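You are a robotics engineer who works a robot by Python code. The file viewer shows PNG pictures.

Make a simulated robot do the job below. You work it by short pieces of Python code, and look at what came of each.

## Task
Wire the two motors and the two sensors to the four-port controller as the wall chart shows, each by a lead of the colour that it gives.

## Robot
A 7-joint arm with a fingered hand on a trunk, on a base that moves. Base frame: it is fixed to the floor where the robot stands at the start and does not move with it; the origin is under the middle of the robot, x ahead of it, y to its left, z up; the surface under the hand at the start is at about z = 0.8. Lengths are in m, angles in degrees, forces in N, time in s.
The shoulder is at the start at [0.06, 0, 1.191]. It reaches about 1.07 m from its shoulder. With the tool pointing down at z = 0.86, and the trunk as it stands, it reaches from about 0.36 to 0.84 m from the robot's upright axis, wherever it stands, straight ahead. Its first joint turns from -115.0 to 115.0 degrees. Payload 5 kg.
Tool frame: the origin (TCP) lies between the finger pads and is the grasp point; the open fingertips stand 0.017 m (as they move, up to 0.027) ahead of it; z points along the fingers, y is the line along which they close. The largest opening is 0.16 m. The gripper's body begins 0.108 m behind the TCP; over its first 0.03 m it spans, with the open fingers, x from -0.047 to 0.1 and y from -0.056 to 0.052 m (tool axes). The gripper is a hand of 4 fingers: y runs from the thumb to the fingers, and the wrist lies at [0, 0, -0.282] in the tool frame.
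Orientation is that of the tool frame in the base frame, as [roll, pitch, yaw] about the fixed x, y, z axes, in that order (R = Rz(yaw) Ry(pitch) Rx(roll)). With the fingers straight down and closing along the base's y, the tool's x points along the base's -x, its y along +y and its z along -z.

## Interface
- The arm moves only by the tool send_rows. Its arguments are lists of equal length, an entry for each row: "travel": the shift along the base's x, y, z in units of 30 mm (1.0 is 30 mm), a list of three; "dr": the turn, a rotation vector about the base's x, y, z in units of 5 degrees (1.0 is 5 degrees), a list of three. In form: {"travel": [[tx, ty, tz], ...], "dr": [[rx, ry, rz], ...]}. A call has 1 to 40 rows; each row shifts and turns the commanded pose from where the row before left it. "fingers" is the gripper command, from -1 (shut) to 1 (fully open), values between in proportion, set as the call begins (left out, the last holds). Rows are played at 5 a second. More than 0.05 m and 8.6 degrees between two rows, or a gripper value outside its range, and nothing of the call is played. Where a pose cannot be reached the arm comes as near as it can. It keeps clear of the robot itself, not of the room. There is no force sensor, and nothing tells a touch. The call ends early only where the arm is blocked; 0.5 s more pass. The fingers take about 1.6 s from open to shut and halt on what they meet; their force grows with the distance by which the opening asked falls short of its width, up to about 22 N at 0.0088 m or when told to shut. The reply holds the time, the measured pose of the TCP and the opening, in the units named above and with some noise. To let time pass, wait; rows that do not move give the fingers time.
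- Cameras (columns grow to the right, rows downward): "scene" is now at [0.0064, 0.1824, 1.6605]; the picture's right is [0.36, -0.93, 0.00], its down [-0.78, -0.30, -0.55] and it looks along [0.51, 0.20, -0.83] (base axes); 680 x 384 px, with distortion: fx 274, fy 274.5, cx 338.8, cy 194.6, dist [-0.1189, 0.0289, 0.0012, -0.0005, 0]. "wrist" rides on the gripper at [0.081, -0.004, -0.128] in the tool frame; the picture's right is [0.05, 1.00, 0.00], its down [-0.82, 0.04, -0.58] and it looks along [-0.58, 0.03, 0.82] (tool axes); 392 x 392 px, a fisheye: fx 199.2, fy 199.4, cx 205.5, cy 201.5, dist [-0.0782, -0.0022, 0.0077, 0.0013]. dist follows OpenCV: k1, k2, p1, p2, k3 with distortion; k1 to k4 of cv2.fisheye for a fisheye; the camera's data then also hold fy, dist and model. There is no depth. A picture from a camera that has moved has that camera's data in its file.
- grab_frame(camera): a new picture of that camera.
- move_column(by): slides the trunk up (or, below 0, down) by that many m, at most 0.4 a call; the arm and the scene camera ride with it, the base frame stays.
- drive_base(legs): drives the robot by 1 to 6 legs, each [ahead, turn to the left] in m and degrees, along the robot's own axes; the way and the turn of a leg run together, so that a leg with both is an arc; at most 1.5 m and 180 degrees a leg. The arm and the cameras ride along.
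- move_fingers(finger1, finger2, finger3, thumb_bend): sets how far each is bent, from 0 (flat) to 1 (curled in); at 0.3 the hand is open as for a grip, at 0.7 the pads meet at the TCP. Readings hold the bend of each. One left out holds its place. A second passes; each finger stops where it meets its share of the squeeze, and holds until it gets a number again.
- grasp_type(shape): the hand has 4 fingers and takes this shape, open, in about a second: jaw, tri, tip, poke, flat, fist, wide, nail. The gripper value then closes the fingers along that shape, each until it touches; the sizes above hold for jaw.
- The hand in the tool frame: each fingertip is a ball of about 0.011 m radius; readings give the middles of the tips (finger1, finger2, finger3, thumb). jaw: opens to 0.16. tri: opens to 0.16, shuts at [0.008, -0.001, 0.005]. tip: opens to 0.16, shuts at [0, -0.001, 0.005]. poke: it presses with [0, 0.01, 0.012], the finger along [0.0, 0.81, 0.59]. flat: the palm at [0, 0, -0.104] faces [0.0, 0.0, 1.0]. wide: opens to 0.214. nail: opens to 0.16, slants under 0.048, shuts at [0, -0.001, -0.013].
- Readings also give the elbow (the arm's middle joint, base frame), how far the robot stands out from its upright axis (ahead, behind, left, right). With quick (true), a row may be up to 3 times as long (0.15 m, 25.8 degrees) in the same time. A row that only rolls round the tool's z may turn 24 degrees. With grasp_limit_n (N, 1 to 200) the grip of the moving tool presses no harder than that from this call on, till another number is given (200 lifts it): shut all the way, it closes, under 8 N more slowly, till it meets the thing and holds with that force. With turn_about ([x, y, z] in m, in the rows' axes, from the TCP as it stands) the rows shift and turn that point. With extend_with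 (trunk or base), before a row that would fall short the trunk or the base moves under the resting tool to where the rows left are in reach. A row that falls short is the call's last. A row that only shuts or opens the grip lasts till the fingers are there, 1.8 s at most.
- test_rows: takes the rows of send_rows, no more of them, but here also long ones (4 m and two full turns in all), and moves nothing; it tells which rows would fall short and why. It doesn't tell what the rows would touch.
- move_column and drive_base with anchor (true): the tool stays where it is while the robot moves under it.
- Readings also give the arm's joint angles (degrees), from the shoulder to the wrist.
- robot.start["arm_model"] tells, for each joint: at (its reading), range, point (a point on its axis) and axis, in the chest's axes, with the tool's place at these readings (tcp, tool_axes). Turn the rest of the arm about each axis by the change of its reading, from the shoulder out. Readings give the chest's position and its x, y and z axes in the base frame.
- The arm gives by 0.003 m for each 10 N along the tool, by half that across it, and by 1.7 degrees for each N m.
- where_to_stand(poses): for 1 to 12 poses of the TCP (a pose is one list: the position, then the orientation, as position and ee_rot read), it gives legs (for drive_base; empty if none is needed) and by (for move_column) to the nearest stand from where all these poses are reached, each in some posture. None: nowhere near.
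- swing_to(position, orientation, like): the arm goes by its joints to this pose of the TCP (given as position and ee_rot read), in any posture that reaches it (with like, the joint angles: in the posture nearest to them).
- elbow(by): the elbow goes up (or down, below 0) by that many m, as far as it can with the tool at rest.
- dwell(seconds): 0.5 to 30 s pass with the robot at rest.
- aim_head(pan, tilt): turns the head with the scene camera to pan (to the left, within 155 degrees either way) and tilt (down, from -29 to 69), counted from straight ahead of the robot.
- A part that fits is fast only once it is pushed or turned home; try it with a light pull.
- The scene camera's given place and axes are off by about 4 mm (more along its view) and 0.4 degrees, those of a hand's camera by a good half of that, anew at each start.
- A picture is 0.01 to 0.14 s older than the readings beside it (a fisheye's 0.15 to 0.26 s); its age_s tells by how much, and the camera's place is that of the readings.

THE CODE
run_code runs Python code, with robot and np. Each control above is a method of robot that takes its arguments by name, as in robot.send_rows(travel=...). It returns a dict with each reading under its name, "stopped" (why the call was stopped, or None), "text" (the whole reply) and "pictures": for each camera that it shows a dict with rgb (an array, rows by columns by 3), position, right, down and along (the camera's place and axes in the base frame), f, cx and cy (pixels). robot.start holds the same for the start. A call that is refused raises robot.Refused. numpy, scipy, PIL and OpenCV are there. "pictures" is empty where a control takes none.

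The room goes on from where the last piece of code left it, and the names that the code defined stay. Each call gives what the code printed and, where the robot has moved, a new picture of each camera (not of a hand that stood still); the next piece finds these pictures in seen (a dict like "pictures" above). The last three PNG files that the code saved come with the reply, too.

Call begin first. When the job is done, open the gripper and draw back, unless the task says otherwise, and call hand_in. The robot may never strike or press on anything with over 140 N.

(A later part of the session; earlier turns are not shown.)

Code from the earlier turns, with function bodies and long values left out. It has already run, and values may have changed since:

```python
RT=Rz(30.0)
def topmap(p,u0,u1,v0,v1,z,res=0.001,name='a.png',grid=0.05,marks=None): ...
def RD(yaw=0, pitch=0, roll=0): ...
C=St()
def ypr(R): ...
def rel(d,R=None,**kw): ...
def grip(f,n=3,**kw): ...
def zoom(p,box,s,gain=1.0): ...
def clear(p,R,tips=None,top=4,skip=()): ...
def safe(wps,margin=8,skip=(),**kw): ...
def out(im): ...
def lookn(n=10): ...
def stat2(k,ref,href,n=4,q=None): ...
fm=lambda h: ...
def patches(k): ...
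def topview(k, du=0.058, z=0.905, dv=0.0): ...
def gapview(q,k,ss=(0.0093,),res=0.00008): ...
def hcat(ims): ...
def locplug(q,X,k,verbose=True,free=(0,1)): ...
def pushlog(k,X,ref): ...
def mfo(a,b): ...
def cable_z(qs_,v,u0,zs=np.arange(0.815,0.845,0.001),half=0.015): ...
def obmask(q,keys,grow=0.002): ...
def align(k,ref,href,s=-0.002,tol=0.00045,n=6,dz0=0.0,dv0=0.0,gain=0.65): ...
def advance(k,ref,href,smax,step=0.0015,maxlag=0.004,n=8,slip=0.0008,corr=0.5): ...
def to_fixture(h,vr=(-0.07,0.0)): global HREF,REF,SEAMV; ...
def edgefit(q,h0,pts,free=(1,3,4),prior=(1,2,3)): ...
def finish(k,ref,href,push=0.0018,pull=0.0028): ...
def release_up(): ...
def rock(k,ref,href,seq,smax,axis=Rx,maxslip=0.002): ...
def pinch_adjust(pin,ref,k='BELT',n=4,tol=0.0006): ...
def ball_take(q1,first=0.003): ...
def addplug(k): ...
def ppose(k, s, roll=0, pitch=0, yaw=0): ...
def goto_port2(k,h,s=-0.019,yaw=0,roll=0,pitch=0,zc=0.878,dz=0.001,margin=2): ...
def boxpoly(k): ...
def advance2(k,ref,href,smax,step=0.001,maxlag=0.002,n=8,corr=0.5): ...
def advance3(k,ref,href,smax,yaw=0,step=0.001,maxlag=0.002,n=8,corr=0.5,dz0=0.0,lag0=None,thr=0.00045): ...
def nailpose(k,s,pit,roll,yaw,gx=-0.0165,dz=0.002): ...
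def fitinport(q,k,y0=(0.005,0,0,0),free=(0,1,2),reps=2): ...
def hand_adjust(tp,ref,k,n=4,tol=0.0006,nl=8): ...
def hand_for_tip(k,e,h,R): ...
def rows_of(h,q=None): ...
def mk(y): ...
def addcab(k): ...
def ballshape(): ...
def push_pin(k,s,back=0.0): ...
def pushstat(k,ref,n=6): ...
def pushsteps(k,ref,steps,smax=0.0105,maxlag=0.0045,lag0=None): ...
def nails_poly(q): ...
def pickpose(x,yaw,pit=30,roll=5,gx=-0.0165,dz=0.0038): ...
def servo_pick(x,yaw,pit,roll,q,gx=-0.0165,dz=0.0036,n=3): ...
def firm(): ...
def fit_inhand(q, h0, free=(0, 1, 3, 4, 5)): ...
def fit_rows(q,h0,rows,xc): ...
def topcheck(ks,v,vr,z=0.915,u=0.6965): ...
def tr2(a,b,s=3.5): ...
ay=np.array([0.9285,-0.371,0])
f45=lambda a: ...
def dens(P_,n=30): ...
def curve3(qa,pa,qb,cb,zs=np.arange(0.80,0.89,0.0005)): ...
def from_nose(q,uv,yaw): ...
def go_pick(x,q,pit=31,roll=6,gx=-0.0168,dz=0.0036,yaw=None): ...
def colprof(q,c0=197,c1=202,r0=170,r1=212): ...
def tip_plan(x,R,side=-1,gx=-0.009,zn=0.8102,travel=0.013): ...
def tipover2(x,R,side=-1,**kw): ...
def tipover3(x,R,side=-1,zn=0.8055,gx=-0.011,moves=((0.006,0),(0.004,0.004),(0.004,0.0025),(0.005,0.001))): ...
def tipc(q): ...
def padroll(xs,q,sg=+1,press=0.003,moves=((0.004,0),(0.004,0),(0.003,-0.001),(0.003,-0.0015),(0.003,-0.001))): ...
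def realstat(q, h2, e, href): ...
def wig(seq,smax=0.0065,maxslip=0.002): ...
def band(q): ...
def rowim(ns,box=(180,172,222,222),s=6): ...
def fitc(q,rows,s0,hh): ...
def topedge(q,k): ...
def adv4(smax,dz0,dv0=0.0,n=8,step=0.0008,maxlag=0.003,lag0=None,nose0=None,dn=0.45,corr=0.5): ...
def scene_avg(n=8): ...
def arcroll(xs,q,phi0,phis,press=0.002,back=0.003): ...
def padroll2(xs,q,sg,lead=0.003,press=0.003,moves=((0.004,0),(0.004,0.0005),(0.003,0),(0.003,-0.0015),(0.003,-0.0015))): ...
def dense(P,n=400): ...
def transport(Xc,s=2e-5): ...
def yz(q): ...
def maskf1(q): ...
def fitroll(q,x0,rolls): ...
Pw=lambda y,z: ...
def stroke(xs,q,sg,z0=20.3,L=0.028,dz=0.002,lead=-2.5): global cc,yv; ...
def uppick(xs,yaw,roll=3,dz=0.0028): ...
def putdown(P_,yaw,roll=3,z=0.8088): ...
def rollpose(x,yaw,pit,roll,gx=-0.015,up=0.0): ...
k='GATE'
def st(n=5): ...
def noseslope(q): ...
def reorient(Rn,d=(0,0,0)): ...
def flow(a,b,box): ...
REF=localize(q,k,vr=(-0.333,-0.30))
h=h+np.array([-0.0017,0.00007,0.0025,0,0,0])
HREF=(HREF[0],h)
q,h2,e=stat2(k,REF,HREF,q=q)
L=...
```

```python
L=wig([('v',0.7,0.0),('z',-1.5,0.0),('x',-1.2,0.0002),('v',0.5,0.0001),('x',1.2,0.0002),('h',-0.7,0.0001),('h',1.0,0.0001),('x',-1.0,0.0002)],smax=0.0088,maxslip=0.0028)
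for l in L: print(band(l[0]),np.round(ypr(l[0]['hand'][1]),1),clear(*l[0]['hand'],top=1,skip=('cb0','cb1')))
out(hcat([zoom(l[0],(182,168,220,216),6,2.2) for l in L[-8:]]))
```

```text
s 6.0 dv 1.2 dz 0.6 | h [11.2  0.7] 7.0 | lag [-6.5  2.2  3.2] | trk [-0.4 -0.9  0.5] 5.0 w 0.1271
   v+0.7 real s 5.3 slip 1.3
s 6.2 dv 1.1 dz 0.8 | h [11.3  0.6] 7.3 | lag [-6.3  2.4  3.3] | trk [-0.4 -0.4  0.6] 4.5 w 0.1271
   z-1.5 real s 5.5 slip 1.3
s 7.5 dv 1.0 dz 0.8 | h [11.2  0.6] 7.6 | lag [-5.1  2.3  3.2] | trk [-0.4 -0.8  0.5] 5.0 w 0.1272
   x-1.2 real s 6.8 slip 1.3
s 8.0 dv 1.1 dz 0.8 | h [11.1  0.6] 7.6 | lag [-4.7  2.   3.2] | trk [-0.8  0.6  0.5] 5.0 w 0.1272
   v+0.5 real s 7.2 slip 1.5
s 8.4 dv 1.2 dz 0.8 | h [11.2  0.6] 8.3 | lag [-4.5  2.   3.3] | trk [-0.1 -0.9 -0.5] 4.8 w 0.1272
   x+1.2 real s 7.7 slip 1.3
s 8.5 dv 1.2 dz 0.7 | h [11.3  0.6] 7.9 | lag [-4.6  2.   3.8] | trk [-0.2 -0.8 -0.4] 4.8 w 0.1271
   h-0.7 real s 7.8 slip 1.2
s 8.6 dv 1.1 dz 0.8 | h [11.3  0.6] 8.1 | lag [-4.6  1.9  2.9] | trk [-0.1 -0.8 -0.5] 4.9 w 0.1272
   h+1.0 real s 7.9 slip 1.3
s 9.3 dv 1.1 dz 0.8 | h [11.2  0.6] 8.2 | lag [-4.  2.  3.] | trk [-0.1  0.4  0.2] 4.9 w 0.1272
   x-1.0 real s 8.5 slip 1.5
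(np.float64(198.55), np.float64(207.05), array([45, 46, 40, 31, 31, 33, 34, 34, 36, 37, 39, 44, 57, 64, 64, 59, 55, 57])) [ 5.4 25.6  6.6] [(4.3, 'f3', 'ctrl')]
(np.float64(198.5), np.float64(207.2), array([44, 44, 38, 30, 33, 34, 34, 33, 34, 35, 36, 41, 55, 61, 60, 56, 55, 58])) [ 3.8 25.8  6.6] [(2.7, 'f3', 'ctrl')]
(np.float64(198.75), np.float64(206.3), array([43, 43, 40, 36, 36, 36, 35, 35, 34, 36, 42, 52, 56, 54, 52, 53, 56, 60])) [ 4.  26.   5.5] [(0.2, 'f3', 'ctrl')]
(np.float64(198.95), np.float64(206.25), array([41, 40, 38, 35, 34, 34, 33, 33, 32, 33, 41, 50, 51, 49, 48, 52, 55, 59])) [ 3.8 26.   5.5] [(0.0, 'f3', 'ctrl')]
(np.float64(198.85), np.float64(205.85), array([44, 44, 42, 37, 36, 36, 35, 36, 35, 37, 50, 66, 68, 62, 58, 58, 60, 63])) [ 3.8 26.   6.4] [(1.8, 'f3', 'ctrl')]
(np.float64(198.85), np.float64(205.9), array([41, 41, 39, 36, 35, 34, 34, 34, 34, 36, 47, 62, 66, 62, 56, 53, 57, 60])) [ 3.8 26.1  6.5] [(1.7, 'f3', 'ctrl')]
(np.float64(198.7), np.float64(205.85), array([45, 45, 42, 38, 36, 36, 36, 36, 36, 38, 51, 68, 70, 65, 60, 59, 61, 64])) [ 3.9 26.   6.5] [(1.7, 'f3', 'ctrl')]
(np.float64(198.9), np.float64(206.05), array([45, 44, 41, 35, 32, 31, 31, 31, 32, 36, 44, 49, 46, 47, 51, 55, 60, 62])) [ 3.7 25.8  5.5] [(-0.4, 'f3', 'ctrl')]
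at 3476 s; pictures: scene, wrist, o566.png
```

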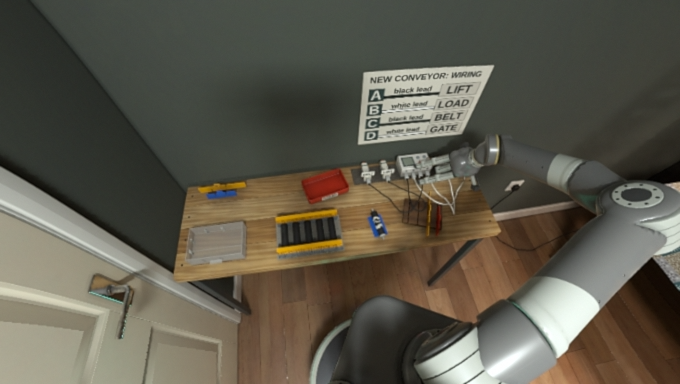

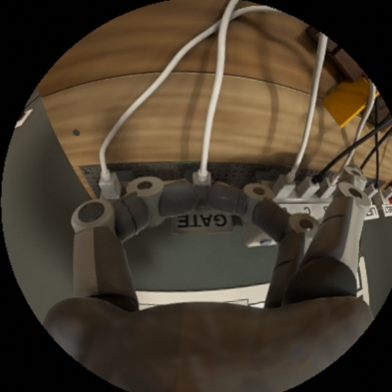

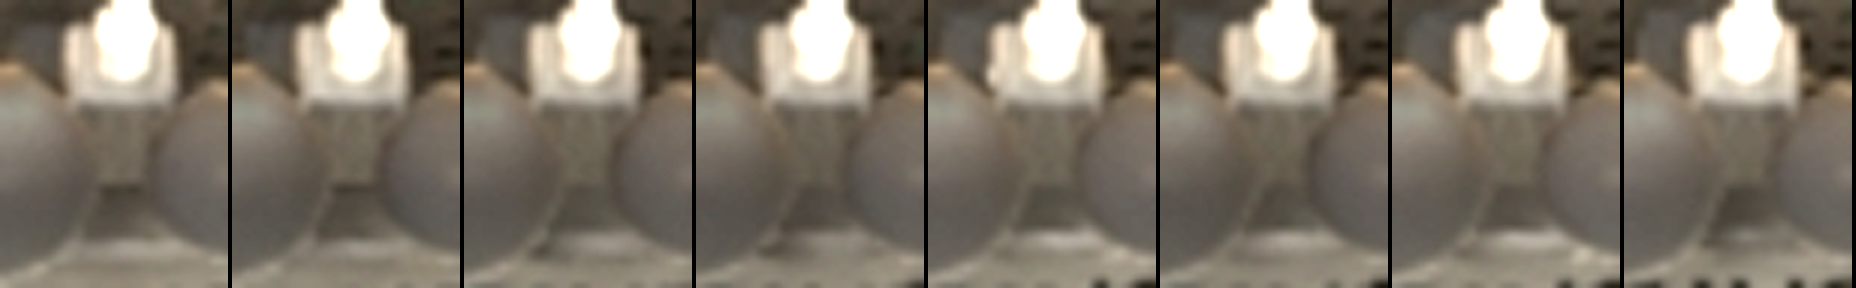

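```python
L=wig([('x',1.5,0.0004),('x',-1.0,0.0004),('x',1.0,0.0004),('z',1,0.0004),('x',-1.0,0.0004),('z',-1,0.0003),('x',1.0,0.0003),('x',-1.0,0.0002)],smax=0.0115,maxslip=0.0028)
for l in L: print(band(l[0]),np.round(ypr(l[0]['hand'][1]),1),clear(*l[0]['hand'],top=1,skip=('cb0','cb1')))
out(hcat([zoom(l[0],(182,168,220,216),6,2.2) for l in L[-8:]]))
```

```text
s 9.7 dv 1.2 dz 0.9 | h [11.2  0.6] 8.1 | lag [-4.  2.  3.] | trk [-0.5 -0.3  0.2] 4.7 w 0.1272
   x+1.5 real s 9.0 slip 1.3
s 9.7 dv 1.2 dz 0.8 | h [11.   0.6] 8.2 | lag [-4.2  2.1  3.2] | trk [-0.3 -0.5  0.7] 4.7 w 0.1272
   x-1.0 real s 8.8 slip 1.7
s 9.7 dv 1.5 dz 0.8 | h [11.   0.7] 8.2 | lag [-4.6  2.2  3.1] | trk [-0.5 -0.1  0.8] 4.8 w 0.1272
   x+1.0 real s 8.8 slip 1.7
s 9.7 dv 1.7 dz 0.9 | h [11.   0.8] 8.3 | lag [-5.   2.1  3.2] | trk [ 0.1 -0.3  0.3] 5.1 w 0.1271
   z+1.0 real s 8.7 slip 1.8
s 9.8 dv 1.6 dz 0.9 | h [11.   0.8] 8.3 | lag [-5.3  2.2  3.2] | trk [-0.1 -0.5  0.2] 5.0 w 0.1272
   x-1.0 real s 8.9 slip 1.7
s 9.7 dv 1.5 dz 1.1 | h [11.   0.8] 8.6 | lag [-5.7  2.2  3.4] | trk [-0.9 -0.6  0.3] 4.9 w 0.1271
   z-1.0 real s 8.7 slip 1.8
s 9.9 dv 1.7 dz 1.0 | h [10.9  0.9] 8.9 | lag [-5.7  2.4  3.4] | trk [-0.5 -0.4  0.6] 5.0 w 0.1271
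   x+1.0 real s 8.9 slip 1.9
s 10.1 dv 1.8 dz 1.1 | h [11.   0.9] 9.0 | lag [-5.8  2.3  3.4] | trk [-0.3 -0.3  0.2] 5.0 w 0.1271
   x-1.0 real s 9.1 slip 1.8
(np.float64(198.75), np.float64(205.55), array([45, 45, 41, 35, 34, 34, 34, 33, 34, 42, 51, 57, 53, 52, 55, 59, 62, 64])) [ 3.8 26.1  7. ] [(2.7, 'f3', 'ctrl')]
(np.float64(198.55), np.float64(205.25), array([43, 42, 37, 30, 30, 30, 30, 30, 32, 42, 48, 47, 43, 46, 51, 57, 60, 61])) [ 3.6 25.5  6.1] [(0.9, 'f3', 'ctrl')]
(np.float64(198.65), np.float64(205.3), array([43, 42, 39, 34, 34, 34, 34, 33, 35, 44, 50, 50, 46, 48, 53, 59, 61, 62])) [ 3.9 25.8  6.8] [(2.3, 'f3', 'ctrl')]
(np.float64(198.8), np.float64(204.8), array([44, 43, 41, 39, 39, 39, 38, 37, 40, 53, 64, 66, 61, 56, 57, 62, 65, 66])) [ 4.6 25.7  7. ] [(2.9, 'f3', 'ctrl')]
(np.float64(198.65), np.float64(205.1), array([43, 40, 36, 31, 31, 30, 30, 29, 32, 44, 52, 50, 46, 49, 54, 59, 63, 64])) [ 4.6 25.7  5.9] [(0.9, 'f3', 'ctrl')]
(np.float64(198.55), np.float64(205.0), array([42, 41, 36, 31, 30, 31, 31, 30, 32, 44, 50, 46, 42, 48, 55, 58, 60, 62])) [ 3.8 25.8  6. ] [(1.0, 'f3', 'ctrl')]
(np.float64(198.65), np.float64(204.9), array([42, 41, 37, 32, 32, 32, 32, 31, 34, 46, 53, 48, 44, 48, 54, 57, 60, 62])) [ 3.6 25.7  7.1] [(2.9, 'f3', 'ctrl')]
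(np.float64(198.5), np.float64(205.75), array([41, 39, 33, 27, 26, 27, 27, 26, 28, 37, 42, 41, 39, 46, 52, 55, 56, 55])) [ 3.9 25.8  6. ] [(0.9, 'f3', 'ctrl')]
at 3483 s; pictures: scene, wrist, o567.png
```

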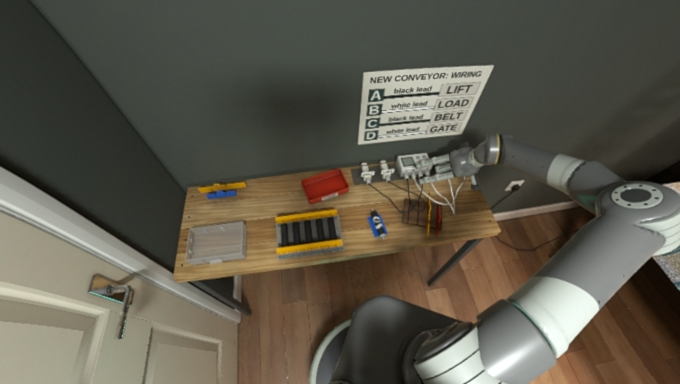

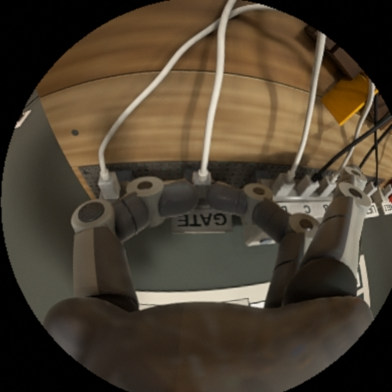

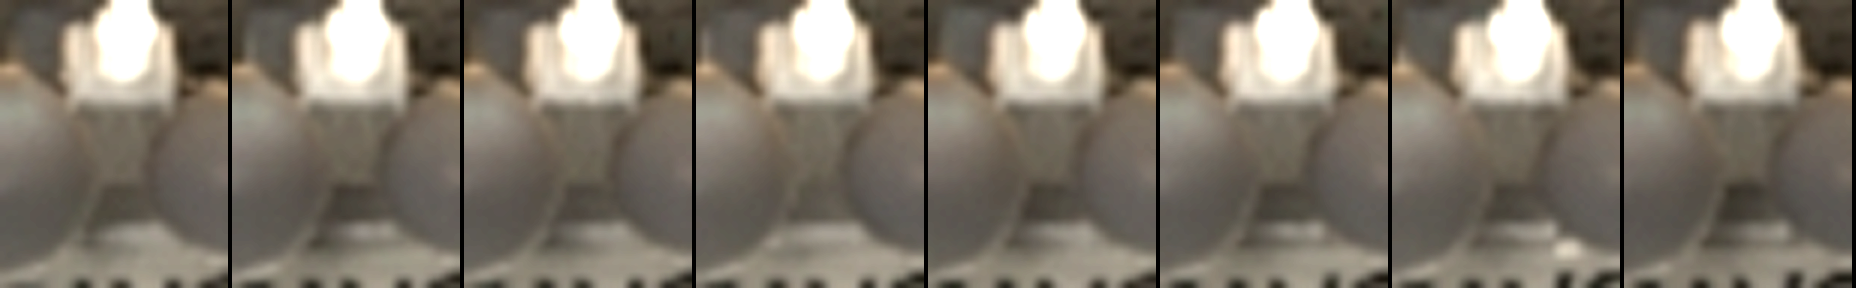

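```python
L=wig([('v',0.7,0.0002),('z',-1.0,0.0002),('x',1.0,0.0003),('x',-1.2,0.0002),('x',0.7,0.0)],smax=0.0115,maxslip=0.003)
for l in L: print(np.round(ypr(l[0]['hand'][1]),1),clear(*l[0]['hand'],top=1,skip=('cb0','cb1')))
```

```text
s 10.0 dv 1.9 dz 0.9 | h [10.9  1. ] 8.6 | lag [-6.   1.8  3.3] | trk [ 0.4 -0.2  0.5] 5.1 w 0.1271
   v+0.7 real s 9.0 slip 1.9
s 10.1 dv 1.6 dz 0.8 | h [10.9  0.9] 9.1 | lag [-6.1  1.8  3.2] | trk [ 0.1 -0.6  0.7] 5.0 w 0.1271
   z-1.0 real s 9.1 slip 1.9
s 10.1 dv 1.7 dz 0.9 | h [10.9  0.9] 9.2 | lag [-6.4  1.9  3.3] | trk [-0.2 -0.2  0.5] 5.0 w 0.1271
   x+1.0 real s 9.1 slip 2.0
s 10.3 dv 1.6 dz 0.8 | h [10.9  0.9] 8.9 | lag [-6.4  1.7  3.1] | trk [ 0.4 -0.4  0.4] 5.1 w 0.1271
   x-1.2 real s 9.3 slip 1.9
s 10.3 dv 1.6 dz 0.8 | h [10.9  0.9] 8.9 | lag [-6.4  1.7  3.1] | trk [ 0.  -0.1  0.6] 4.9 w 0.1271
   x+0.7 real s 9.3 slip 1.9
[ 3.6 25.5  6.1] [(0.9, 'f3', 'ctrl')]
[ 2.7 25.7  6. ] [(0.6, 'f3', 'ctrl')]
[ 2.6 25.7  7. ] [(2.8, 'f3', 'ctrl')]
[ 3.  25.8  6. ] [(0.6, 'f3', 'ctrl')]
[ 2.9 25.6  6.6] [(1.8, 'f3', 'ctrl')]
at 3488 s; pictures: scene, wrist
```

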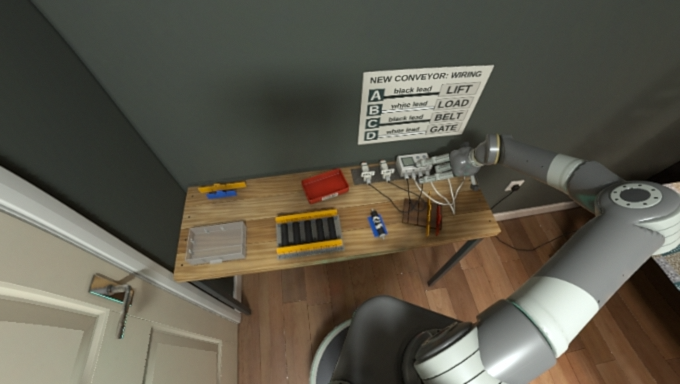

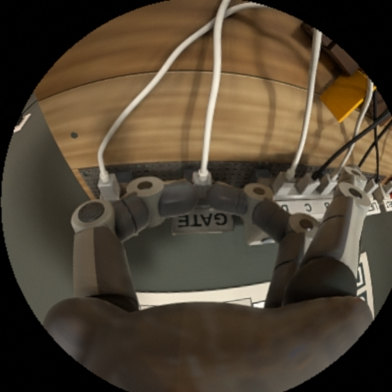

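```python
rel([-0.003,0,0],step=0.001,verbose=False); r=stat2(k,REF,HREF); ims=[zoom(r[0],(165,150,240,230),6,1.8)]
grip(-0.81,5,grasp_limit_n=5); q=lookn(5); ims.append(zoom(q,(165,150,240,230),6,1.8))
Rn=RT.T@C.R
rel(-Rn[:,2]*0.012+[-0.001,0,0],step=0.003,verbose=False); q=lookn(5); ims.append(zoom(q,(165,150,240,230),6,1.8))
addplug(k); addcab(k)
print(clear(*q['hand'],top=5))
out(hcat(ims))
```

```text
s 10.1 dv 1.5 dz 0.8 | h [10.9  0.8] 8.8 | lag [-3.5  1.8  3.2] | trk [0.2 0.1 0.6] 5.0 w 0.1271
f -0.81 w 0.0144 bend [0.01, 0.71, 0.01, 0.57] tips [[0.0309, 0.1241, -0.0155], [-0.0002, 0.018, -0.0108], [-0.0304, 0.1249, -0.0155], [-0.0002, -0.0201, -0.0142]] 
[(8.1, 'f2tip', 'plugGATE'), (8.4, 'thtip', 'plugGATE'), (10.1, 'thtip', 'GATElab'), (10.7, 'th', 'LOADlab'), (11.5, 'th', 'GATElab')]
at 3493 s; pictures: scene, wrist, o568.png
```

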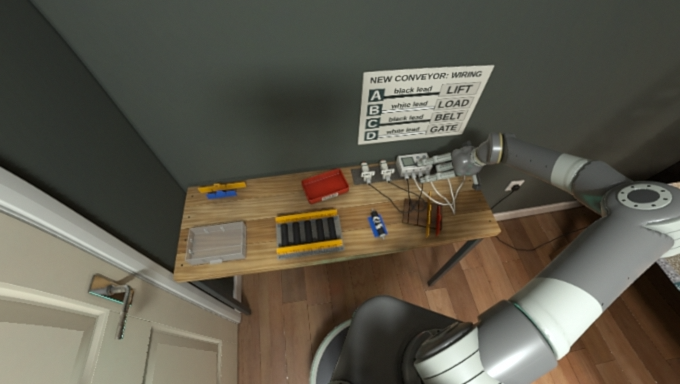

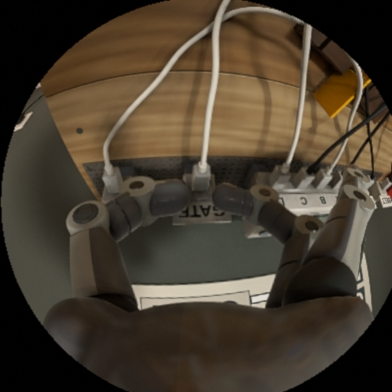

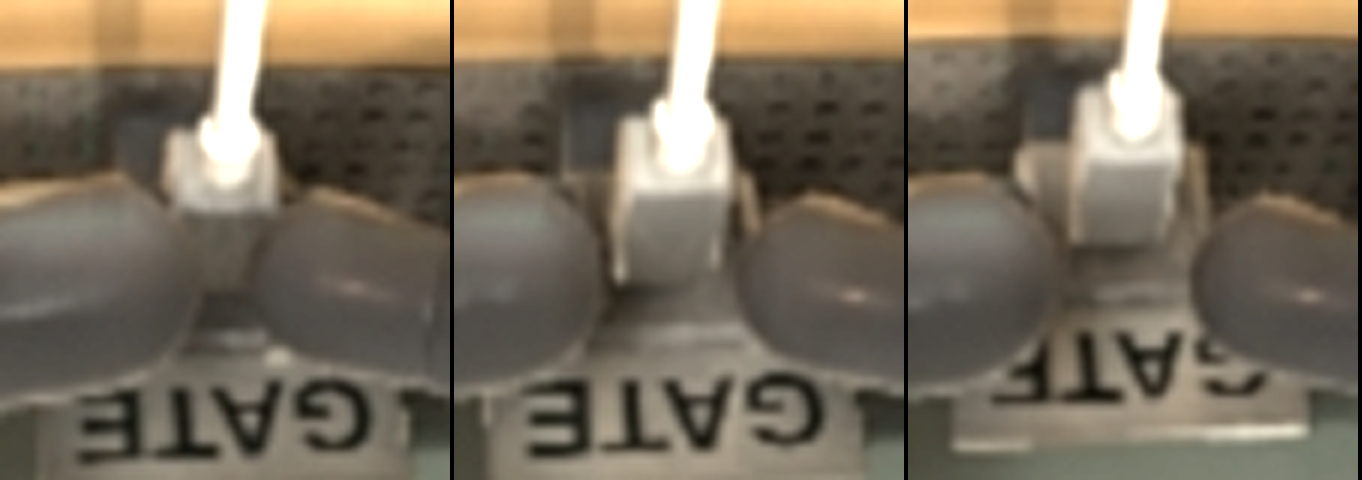

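```python
safe([([0.645,-0.352,0.875],None,0.006),([0.65,-0.36,0.925],RD(0,10,2),0.008)],margin=3,dstep=3)
grip(-0.79)
qt=topcheck(['GATE','LOAD'],-0.39,(-0.335,-0.305))
```

```text
clear [(13.7, 'f2tip', 'plugGATE'), (14.5, 'thtip', 'plugGATE')]
t 3496.1 uvz [ 0.6492 -0.3562  0.9259] ypr [ 0.5 10.1  2.7] cmd [ 0.65  -0.36   0.925] w 0.0144 J [32.7, 60.5, 51.8, 80.9, -63.0, 62.1, -111.3] stop None
f -0.79 w 0.0158 bend [0.01, 0.71, 0.01, 0.57] tips [[0.0309, 0.1241, -0.0155], [0.0003, 0.0194, -0.011], [-0.0304, 0.1249, -0.0155], [-0.0002, -0.0213, -0.0129]] 
clear [(20.5, 'wrist', 'wall'), (25.5, 'body', 'wall')]
t 3498.8 uvz [ 0.6949 -0.3861  0.9162] ypr [ 0.3 -0.2  0.8] cmd [ 0.6965 -0.39    0.915 ] w 0.0158 J [16.4, 69.8, 42.8, 51.2, -66.2, 85.1, -127.6] stop None
GATE 10.4 [ 0.6786 -0.3518  0.8361 -1.2911  0.      0.    ] 7.710417670078429
LOAD 10.1 [ 0.678  -0.4267  0.8361 -2.5336  0.      0.    ] 8.915121659595952
(0.5892327420609134, 0.0001314400058373834)
at 3499 s; pictures: scene, wrist, o569.png, o570.png
```

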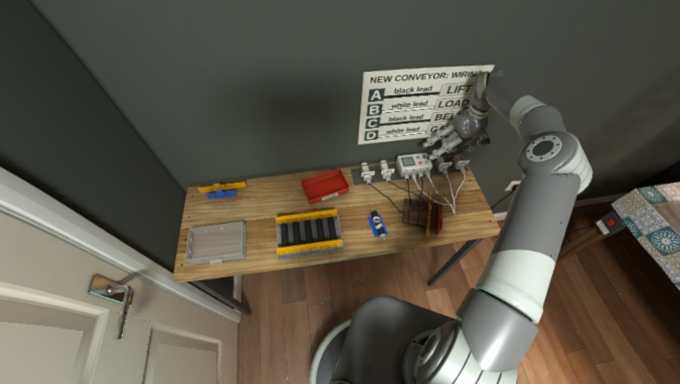

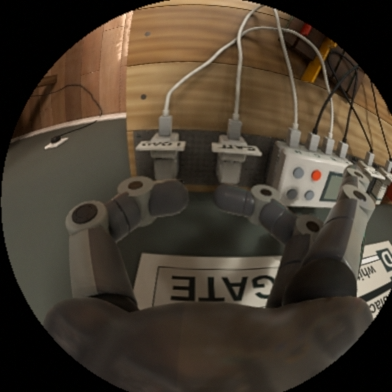

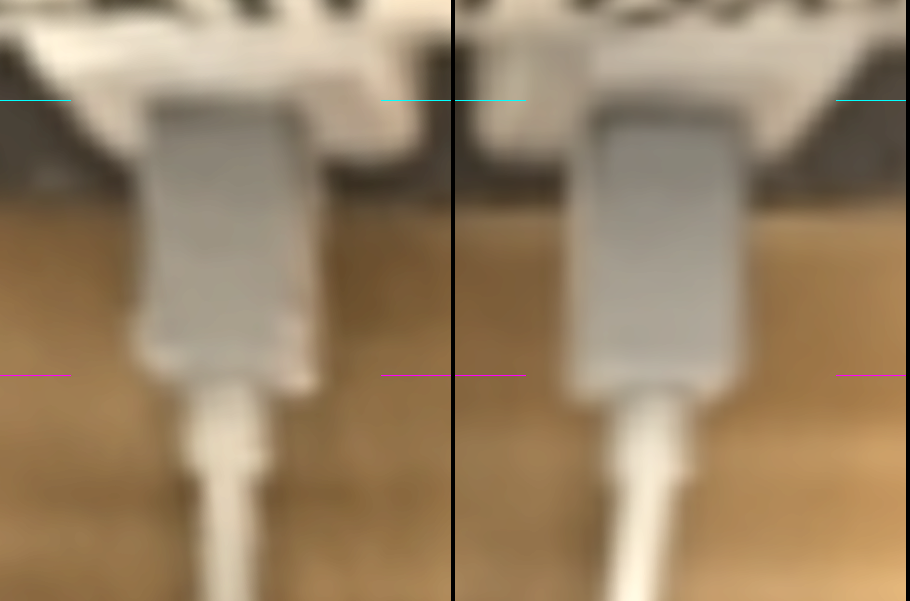

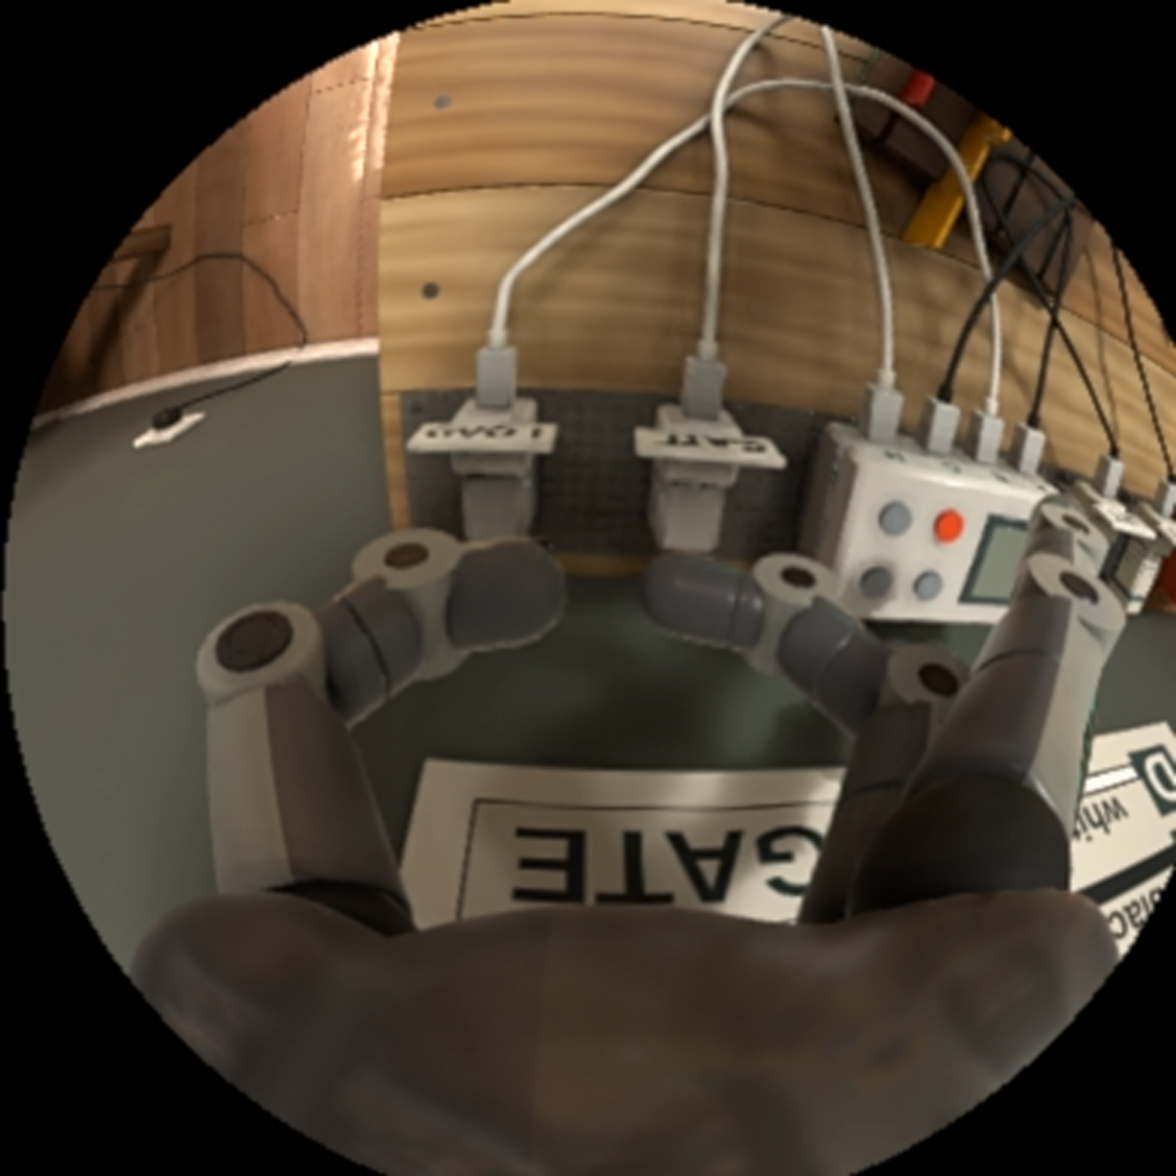

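```python
qt2=topcheck(['A','B','C','D'],-0.24,(-0.34,-0.31))
```

```text
clear [(20.5, 'wrist', 'wall'), (25.5, 'body', 'wall')]
t 3503.2 uvz [ 0.6945 -0.2343  0.9158] ypr [ 0.4 -0.3  0.8] cmd [ 0.6965 -0.24    0.915 ] w 0.0158 J [13.8, 62.9, 47.4, 72.0, -67.1, 76.1, -105.0] stop None
A 8.3 [ 0.6776 -0.1928  0.8361  1.4896  0.      0.    ] 9.449141545430937
B 8.5 [ 0.6777 -0.2216  0.8361  0.9785  0.      0.    ] 7.948677039122102
C 8.8 [ 0.6778 -0.2499  0.8361 -2.9282  0.      0.    ] 8.300304385918158
D 9.3 [ 0.678  -0.2788  0.8361 -0.649   0.      0.    ] 6.375844152539587
(0.5890725623078374, 9.470984320583642e-05)
at 3504 s; pictures: scene, wrist, o571.png, o572.png
```

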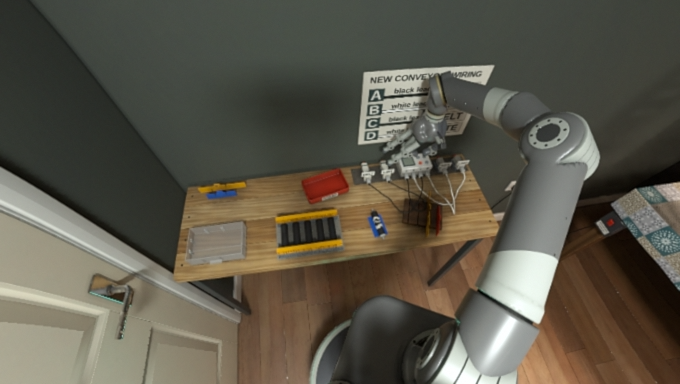

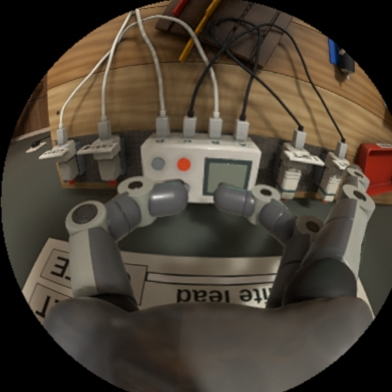

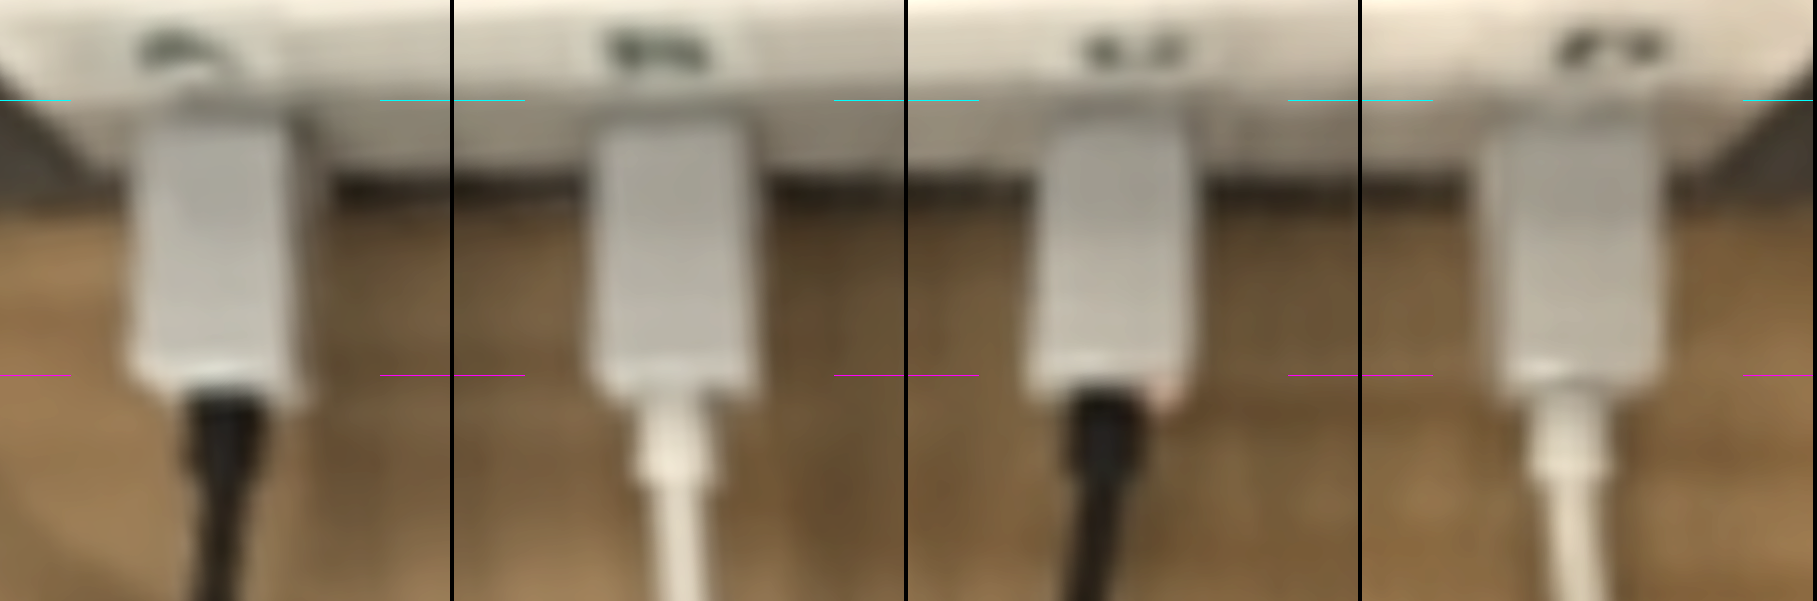

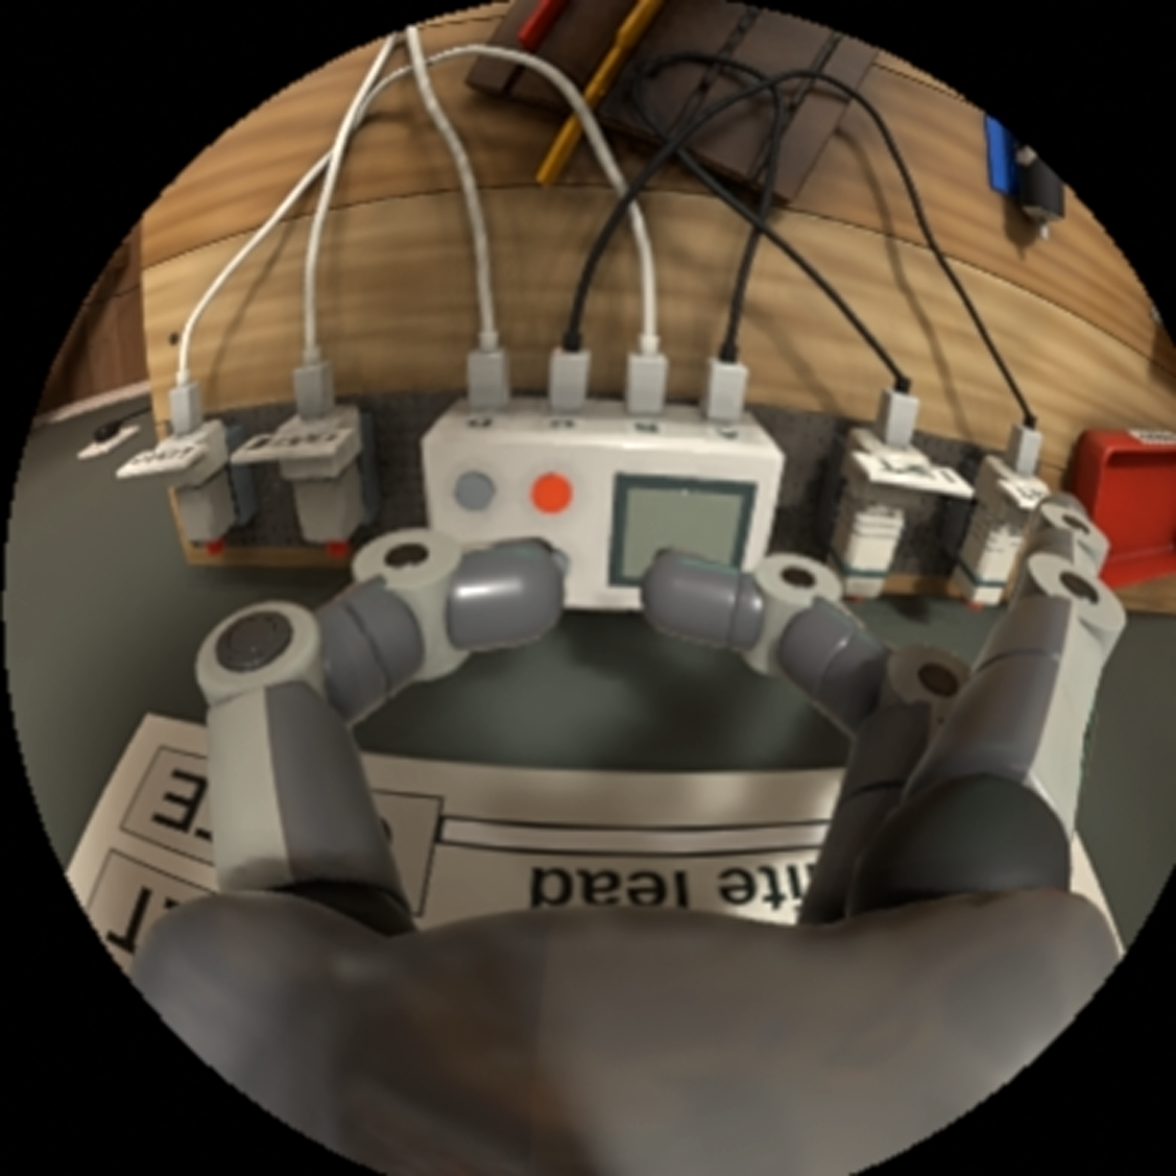

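```python
qt3=topcheck(['LIFT','BELT'],-0.09,(-0.04,0.0))
```

```text
clear [(20.5, 'wrist', 'wall'), (25.5, 'body', 'wall')]
t 3507.4 uvz [ 0.6941 -0.0847  0.9155] ypr [ 0.3 -0.3  0.8] cmd [ 0.6965 -0.09    0.915 ] w 0.0158 J [4.6, 59.7, 48.8, 80.7, -66.9, 72.1, -87.6] stop None
LIFT 9.3 [ 0.6792 -0.1218  0.8361 -0.9068  0.      0.    ] 12.892157850237107
BELT 9.2 [ 0.6791 -0.0457  0.8361  1.0336  0.      0.    ] 12.528939454986736
(0.5884750671830068, 2.0486080246287442e-05)
at 3508 s; pictures: scene, wrist, o573.png, o574.png
```

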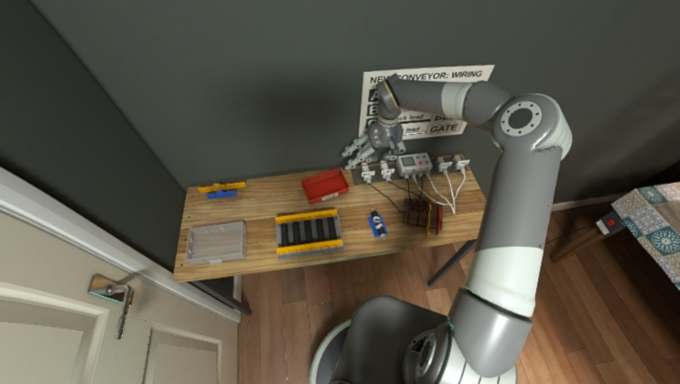

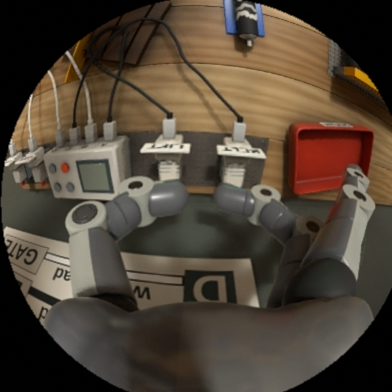

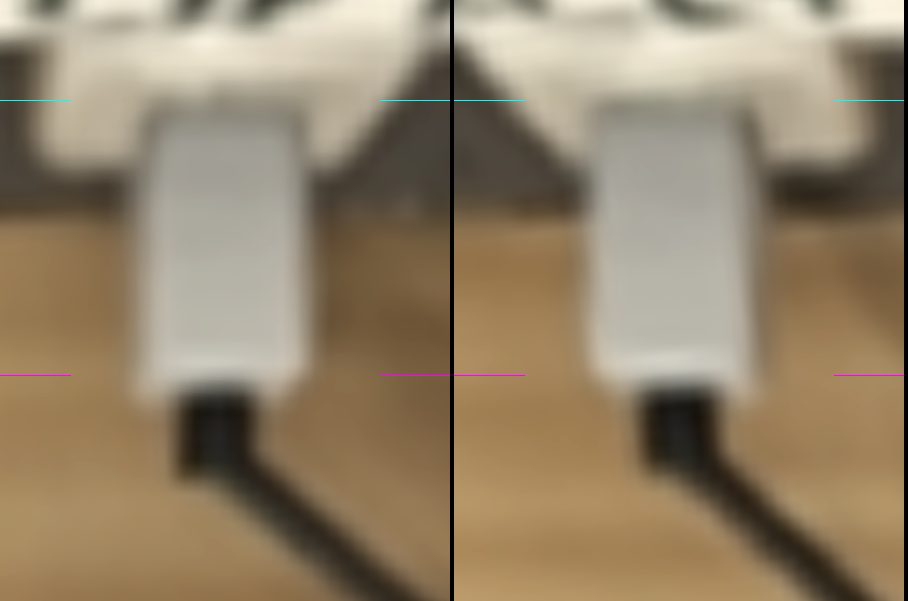

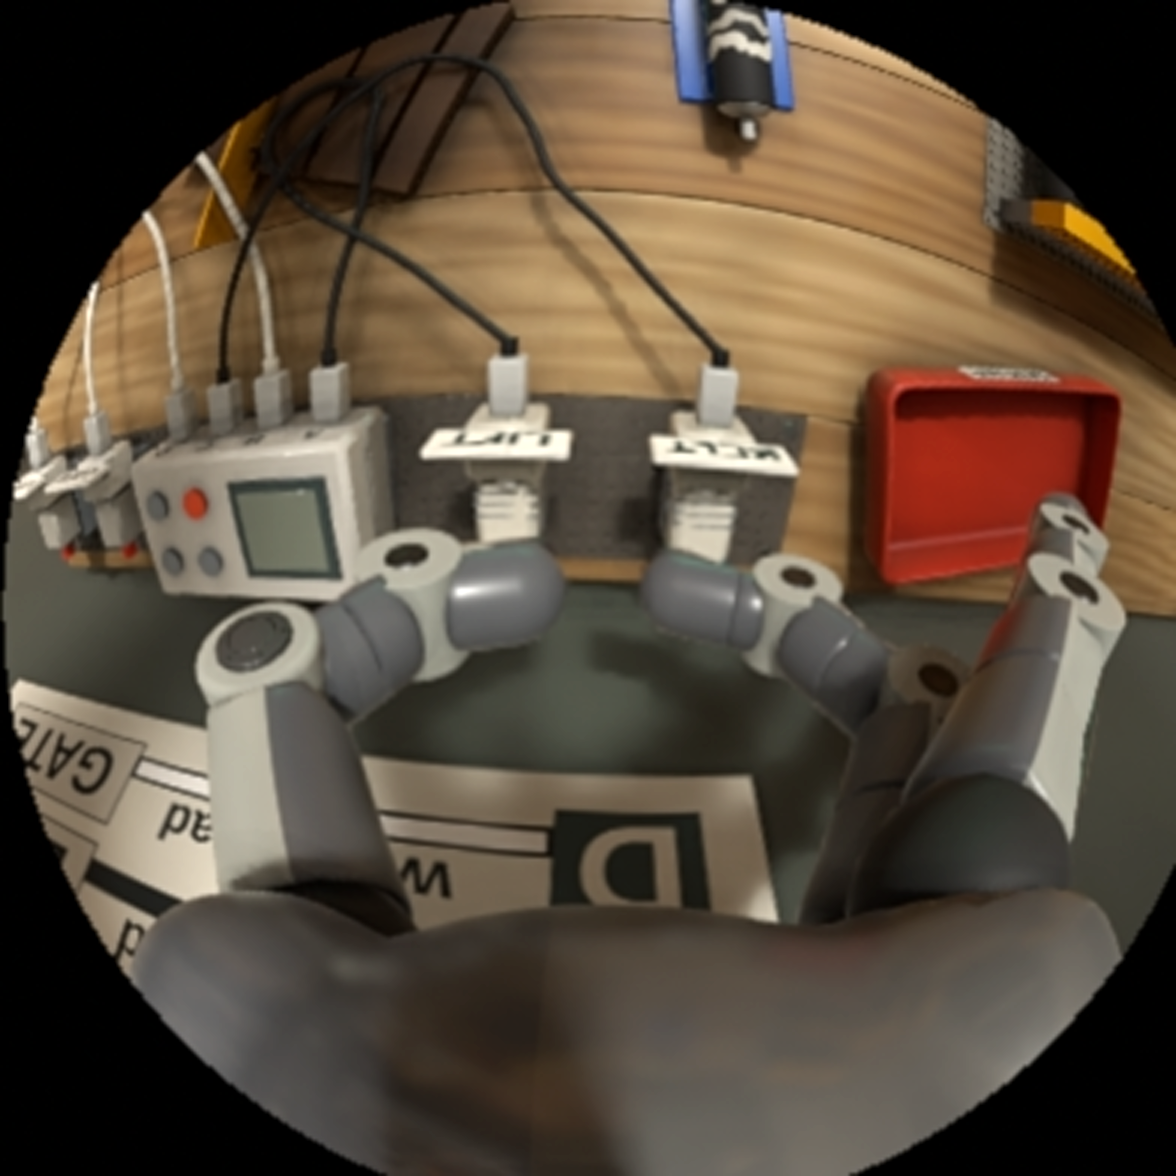

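```python
s0=robot.start['pictures']['scene']
sc=scene_avg(6)
print(s0['position'],sc['position'],s0['along'],sc['along'],[k_ for k_ in s0],[k_ for k_ in sc])
a=topmap(s0,0.38,0.78,-0.50,0.66,0.815,res=0.0008,name=None); b=topmap(sc,0.38,0.78,-0.50,0.66,0.815,res=0.0008,name=None)
out(np.vstack([a,b]))
a=topmap(s0,0.39,0.63,-0.36,-0.10,0.83,res=0.0004,name=None,grid=0.02); b=topmap(sc,0.39,0.63,-0.36,-0.10,0.83,res=0.0004,name=None,grid=0.02)
out(hcat([a,b]))
```

```text
[0.0064 0.1824 1.6605] [0.0063 0.1823 1.6599] [ 0.5138  0.1996 -0.8344] [ 0.5138  0.1995 -0.8344] ['position', 'right', 'down', 'along', 'f', 'cx', 'cy', 'fy', 'dist', 'model', 'age_s', 'rgb'] ['position', 'right', 'down', 'along', 'f', 'cx', 'cy', 'fy', 'dist', 'model', 'age_s', 'rgb']
at 3508 s; pictures: o575.png, o576.png
```

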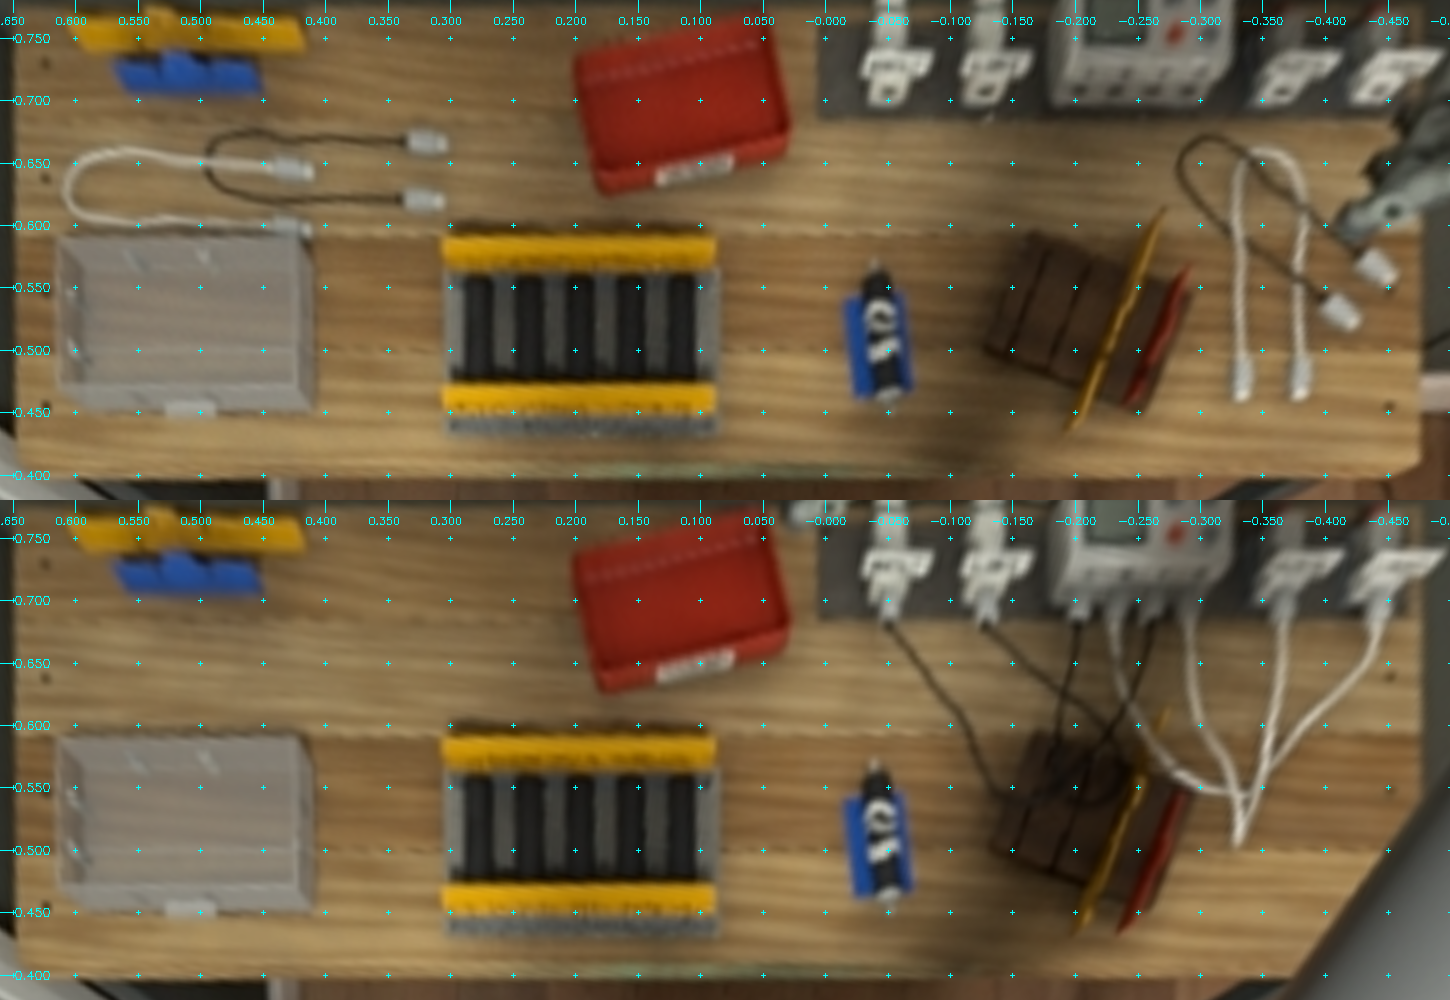

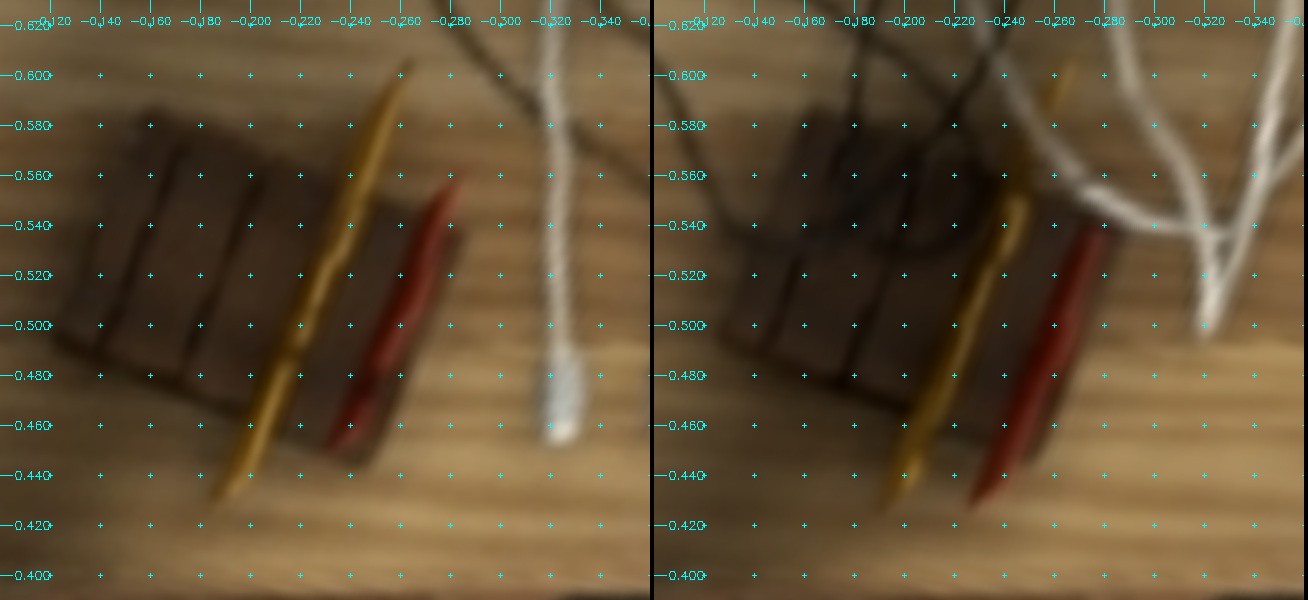

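```python
safe([([0.66,-0.12,0.95],RD(0,0,0),0.015),([0.56,-0.22,0.94],RD(0,0,0),0.015)],margin=10); qa=lookn(10)
safe([([0.55,-0.37,0.93],RD(0,0,0),0.015)],margin=10); qb=lookn(10)
out(hcat([zoom(qa,(70,50,290,220),4,1.4),zoom(qb,(150,50,370,220),4,1.4)]))
print(ay)
```

```text
clear [(27.8, 'wrist', 'wall'), (32.8, 'body', 'wall')]
t 3511.0 uvz [ 0.5581 -0.2182  0.9418] ypr [ 0.4 -0.1  0.8] cmd [ 0.56 -0.22  0.94] w 0.0158 J [30.4, 47.6, 53.4, 104.0, -63.2, 62.9, -93.6] stop None
clear [(85.8, 'f2tip', 'ytab'), (85.9, 'f1', 'ytab')]
t 3514.1 uvz [ 0.5449 -0.3705  0.9313] ypr [ 0.4 -0.2  0.9] cmd [ 0.55 -0.37  0.93] w 0.0158 J [37.7, 53.4, 49.1, 91.0, -63.5, 67.9, -113.7] stop None
[ 0.9285 -0.371   0.    ]
at 3515 s; pictures: scene, wrist, o577.png
```

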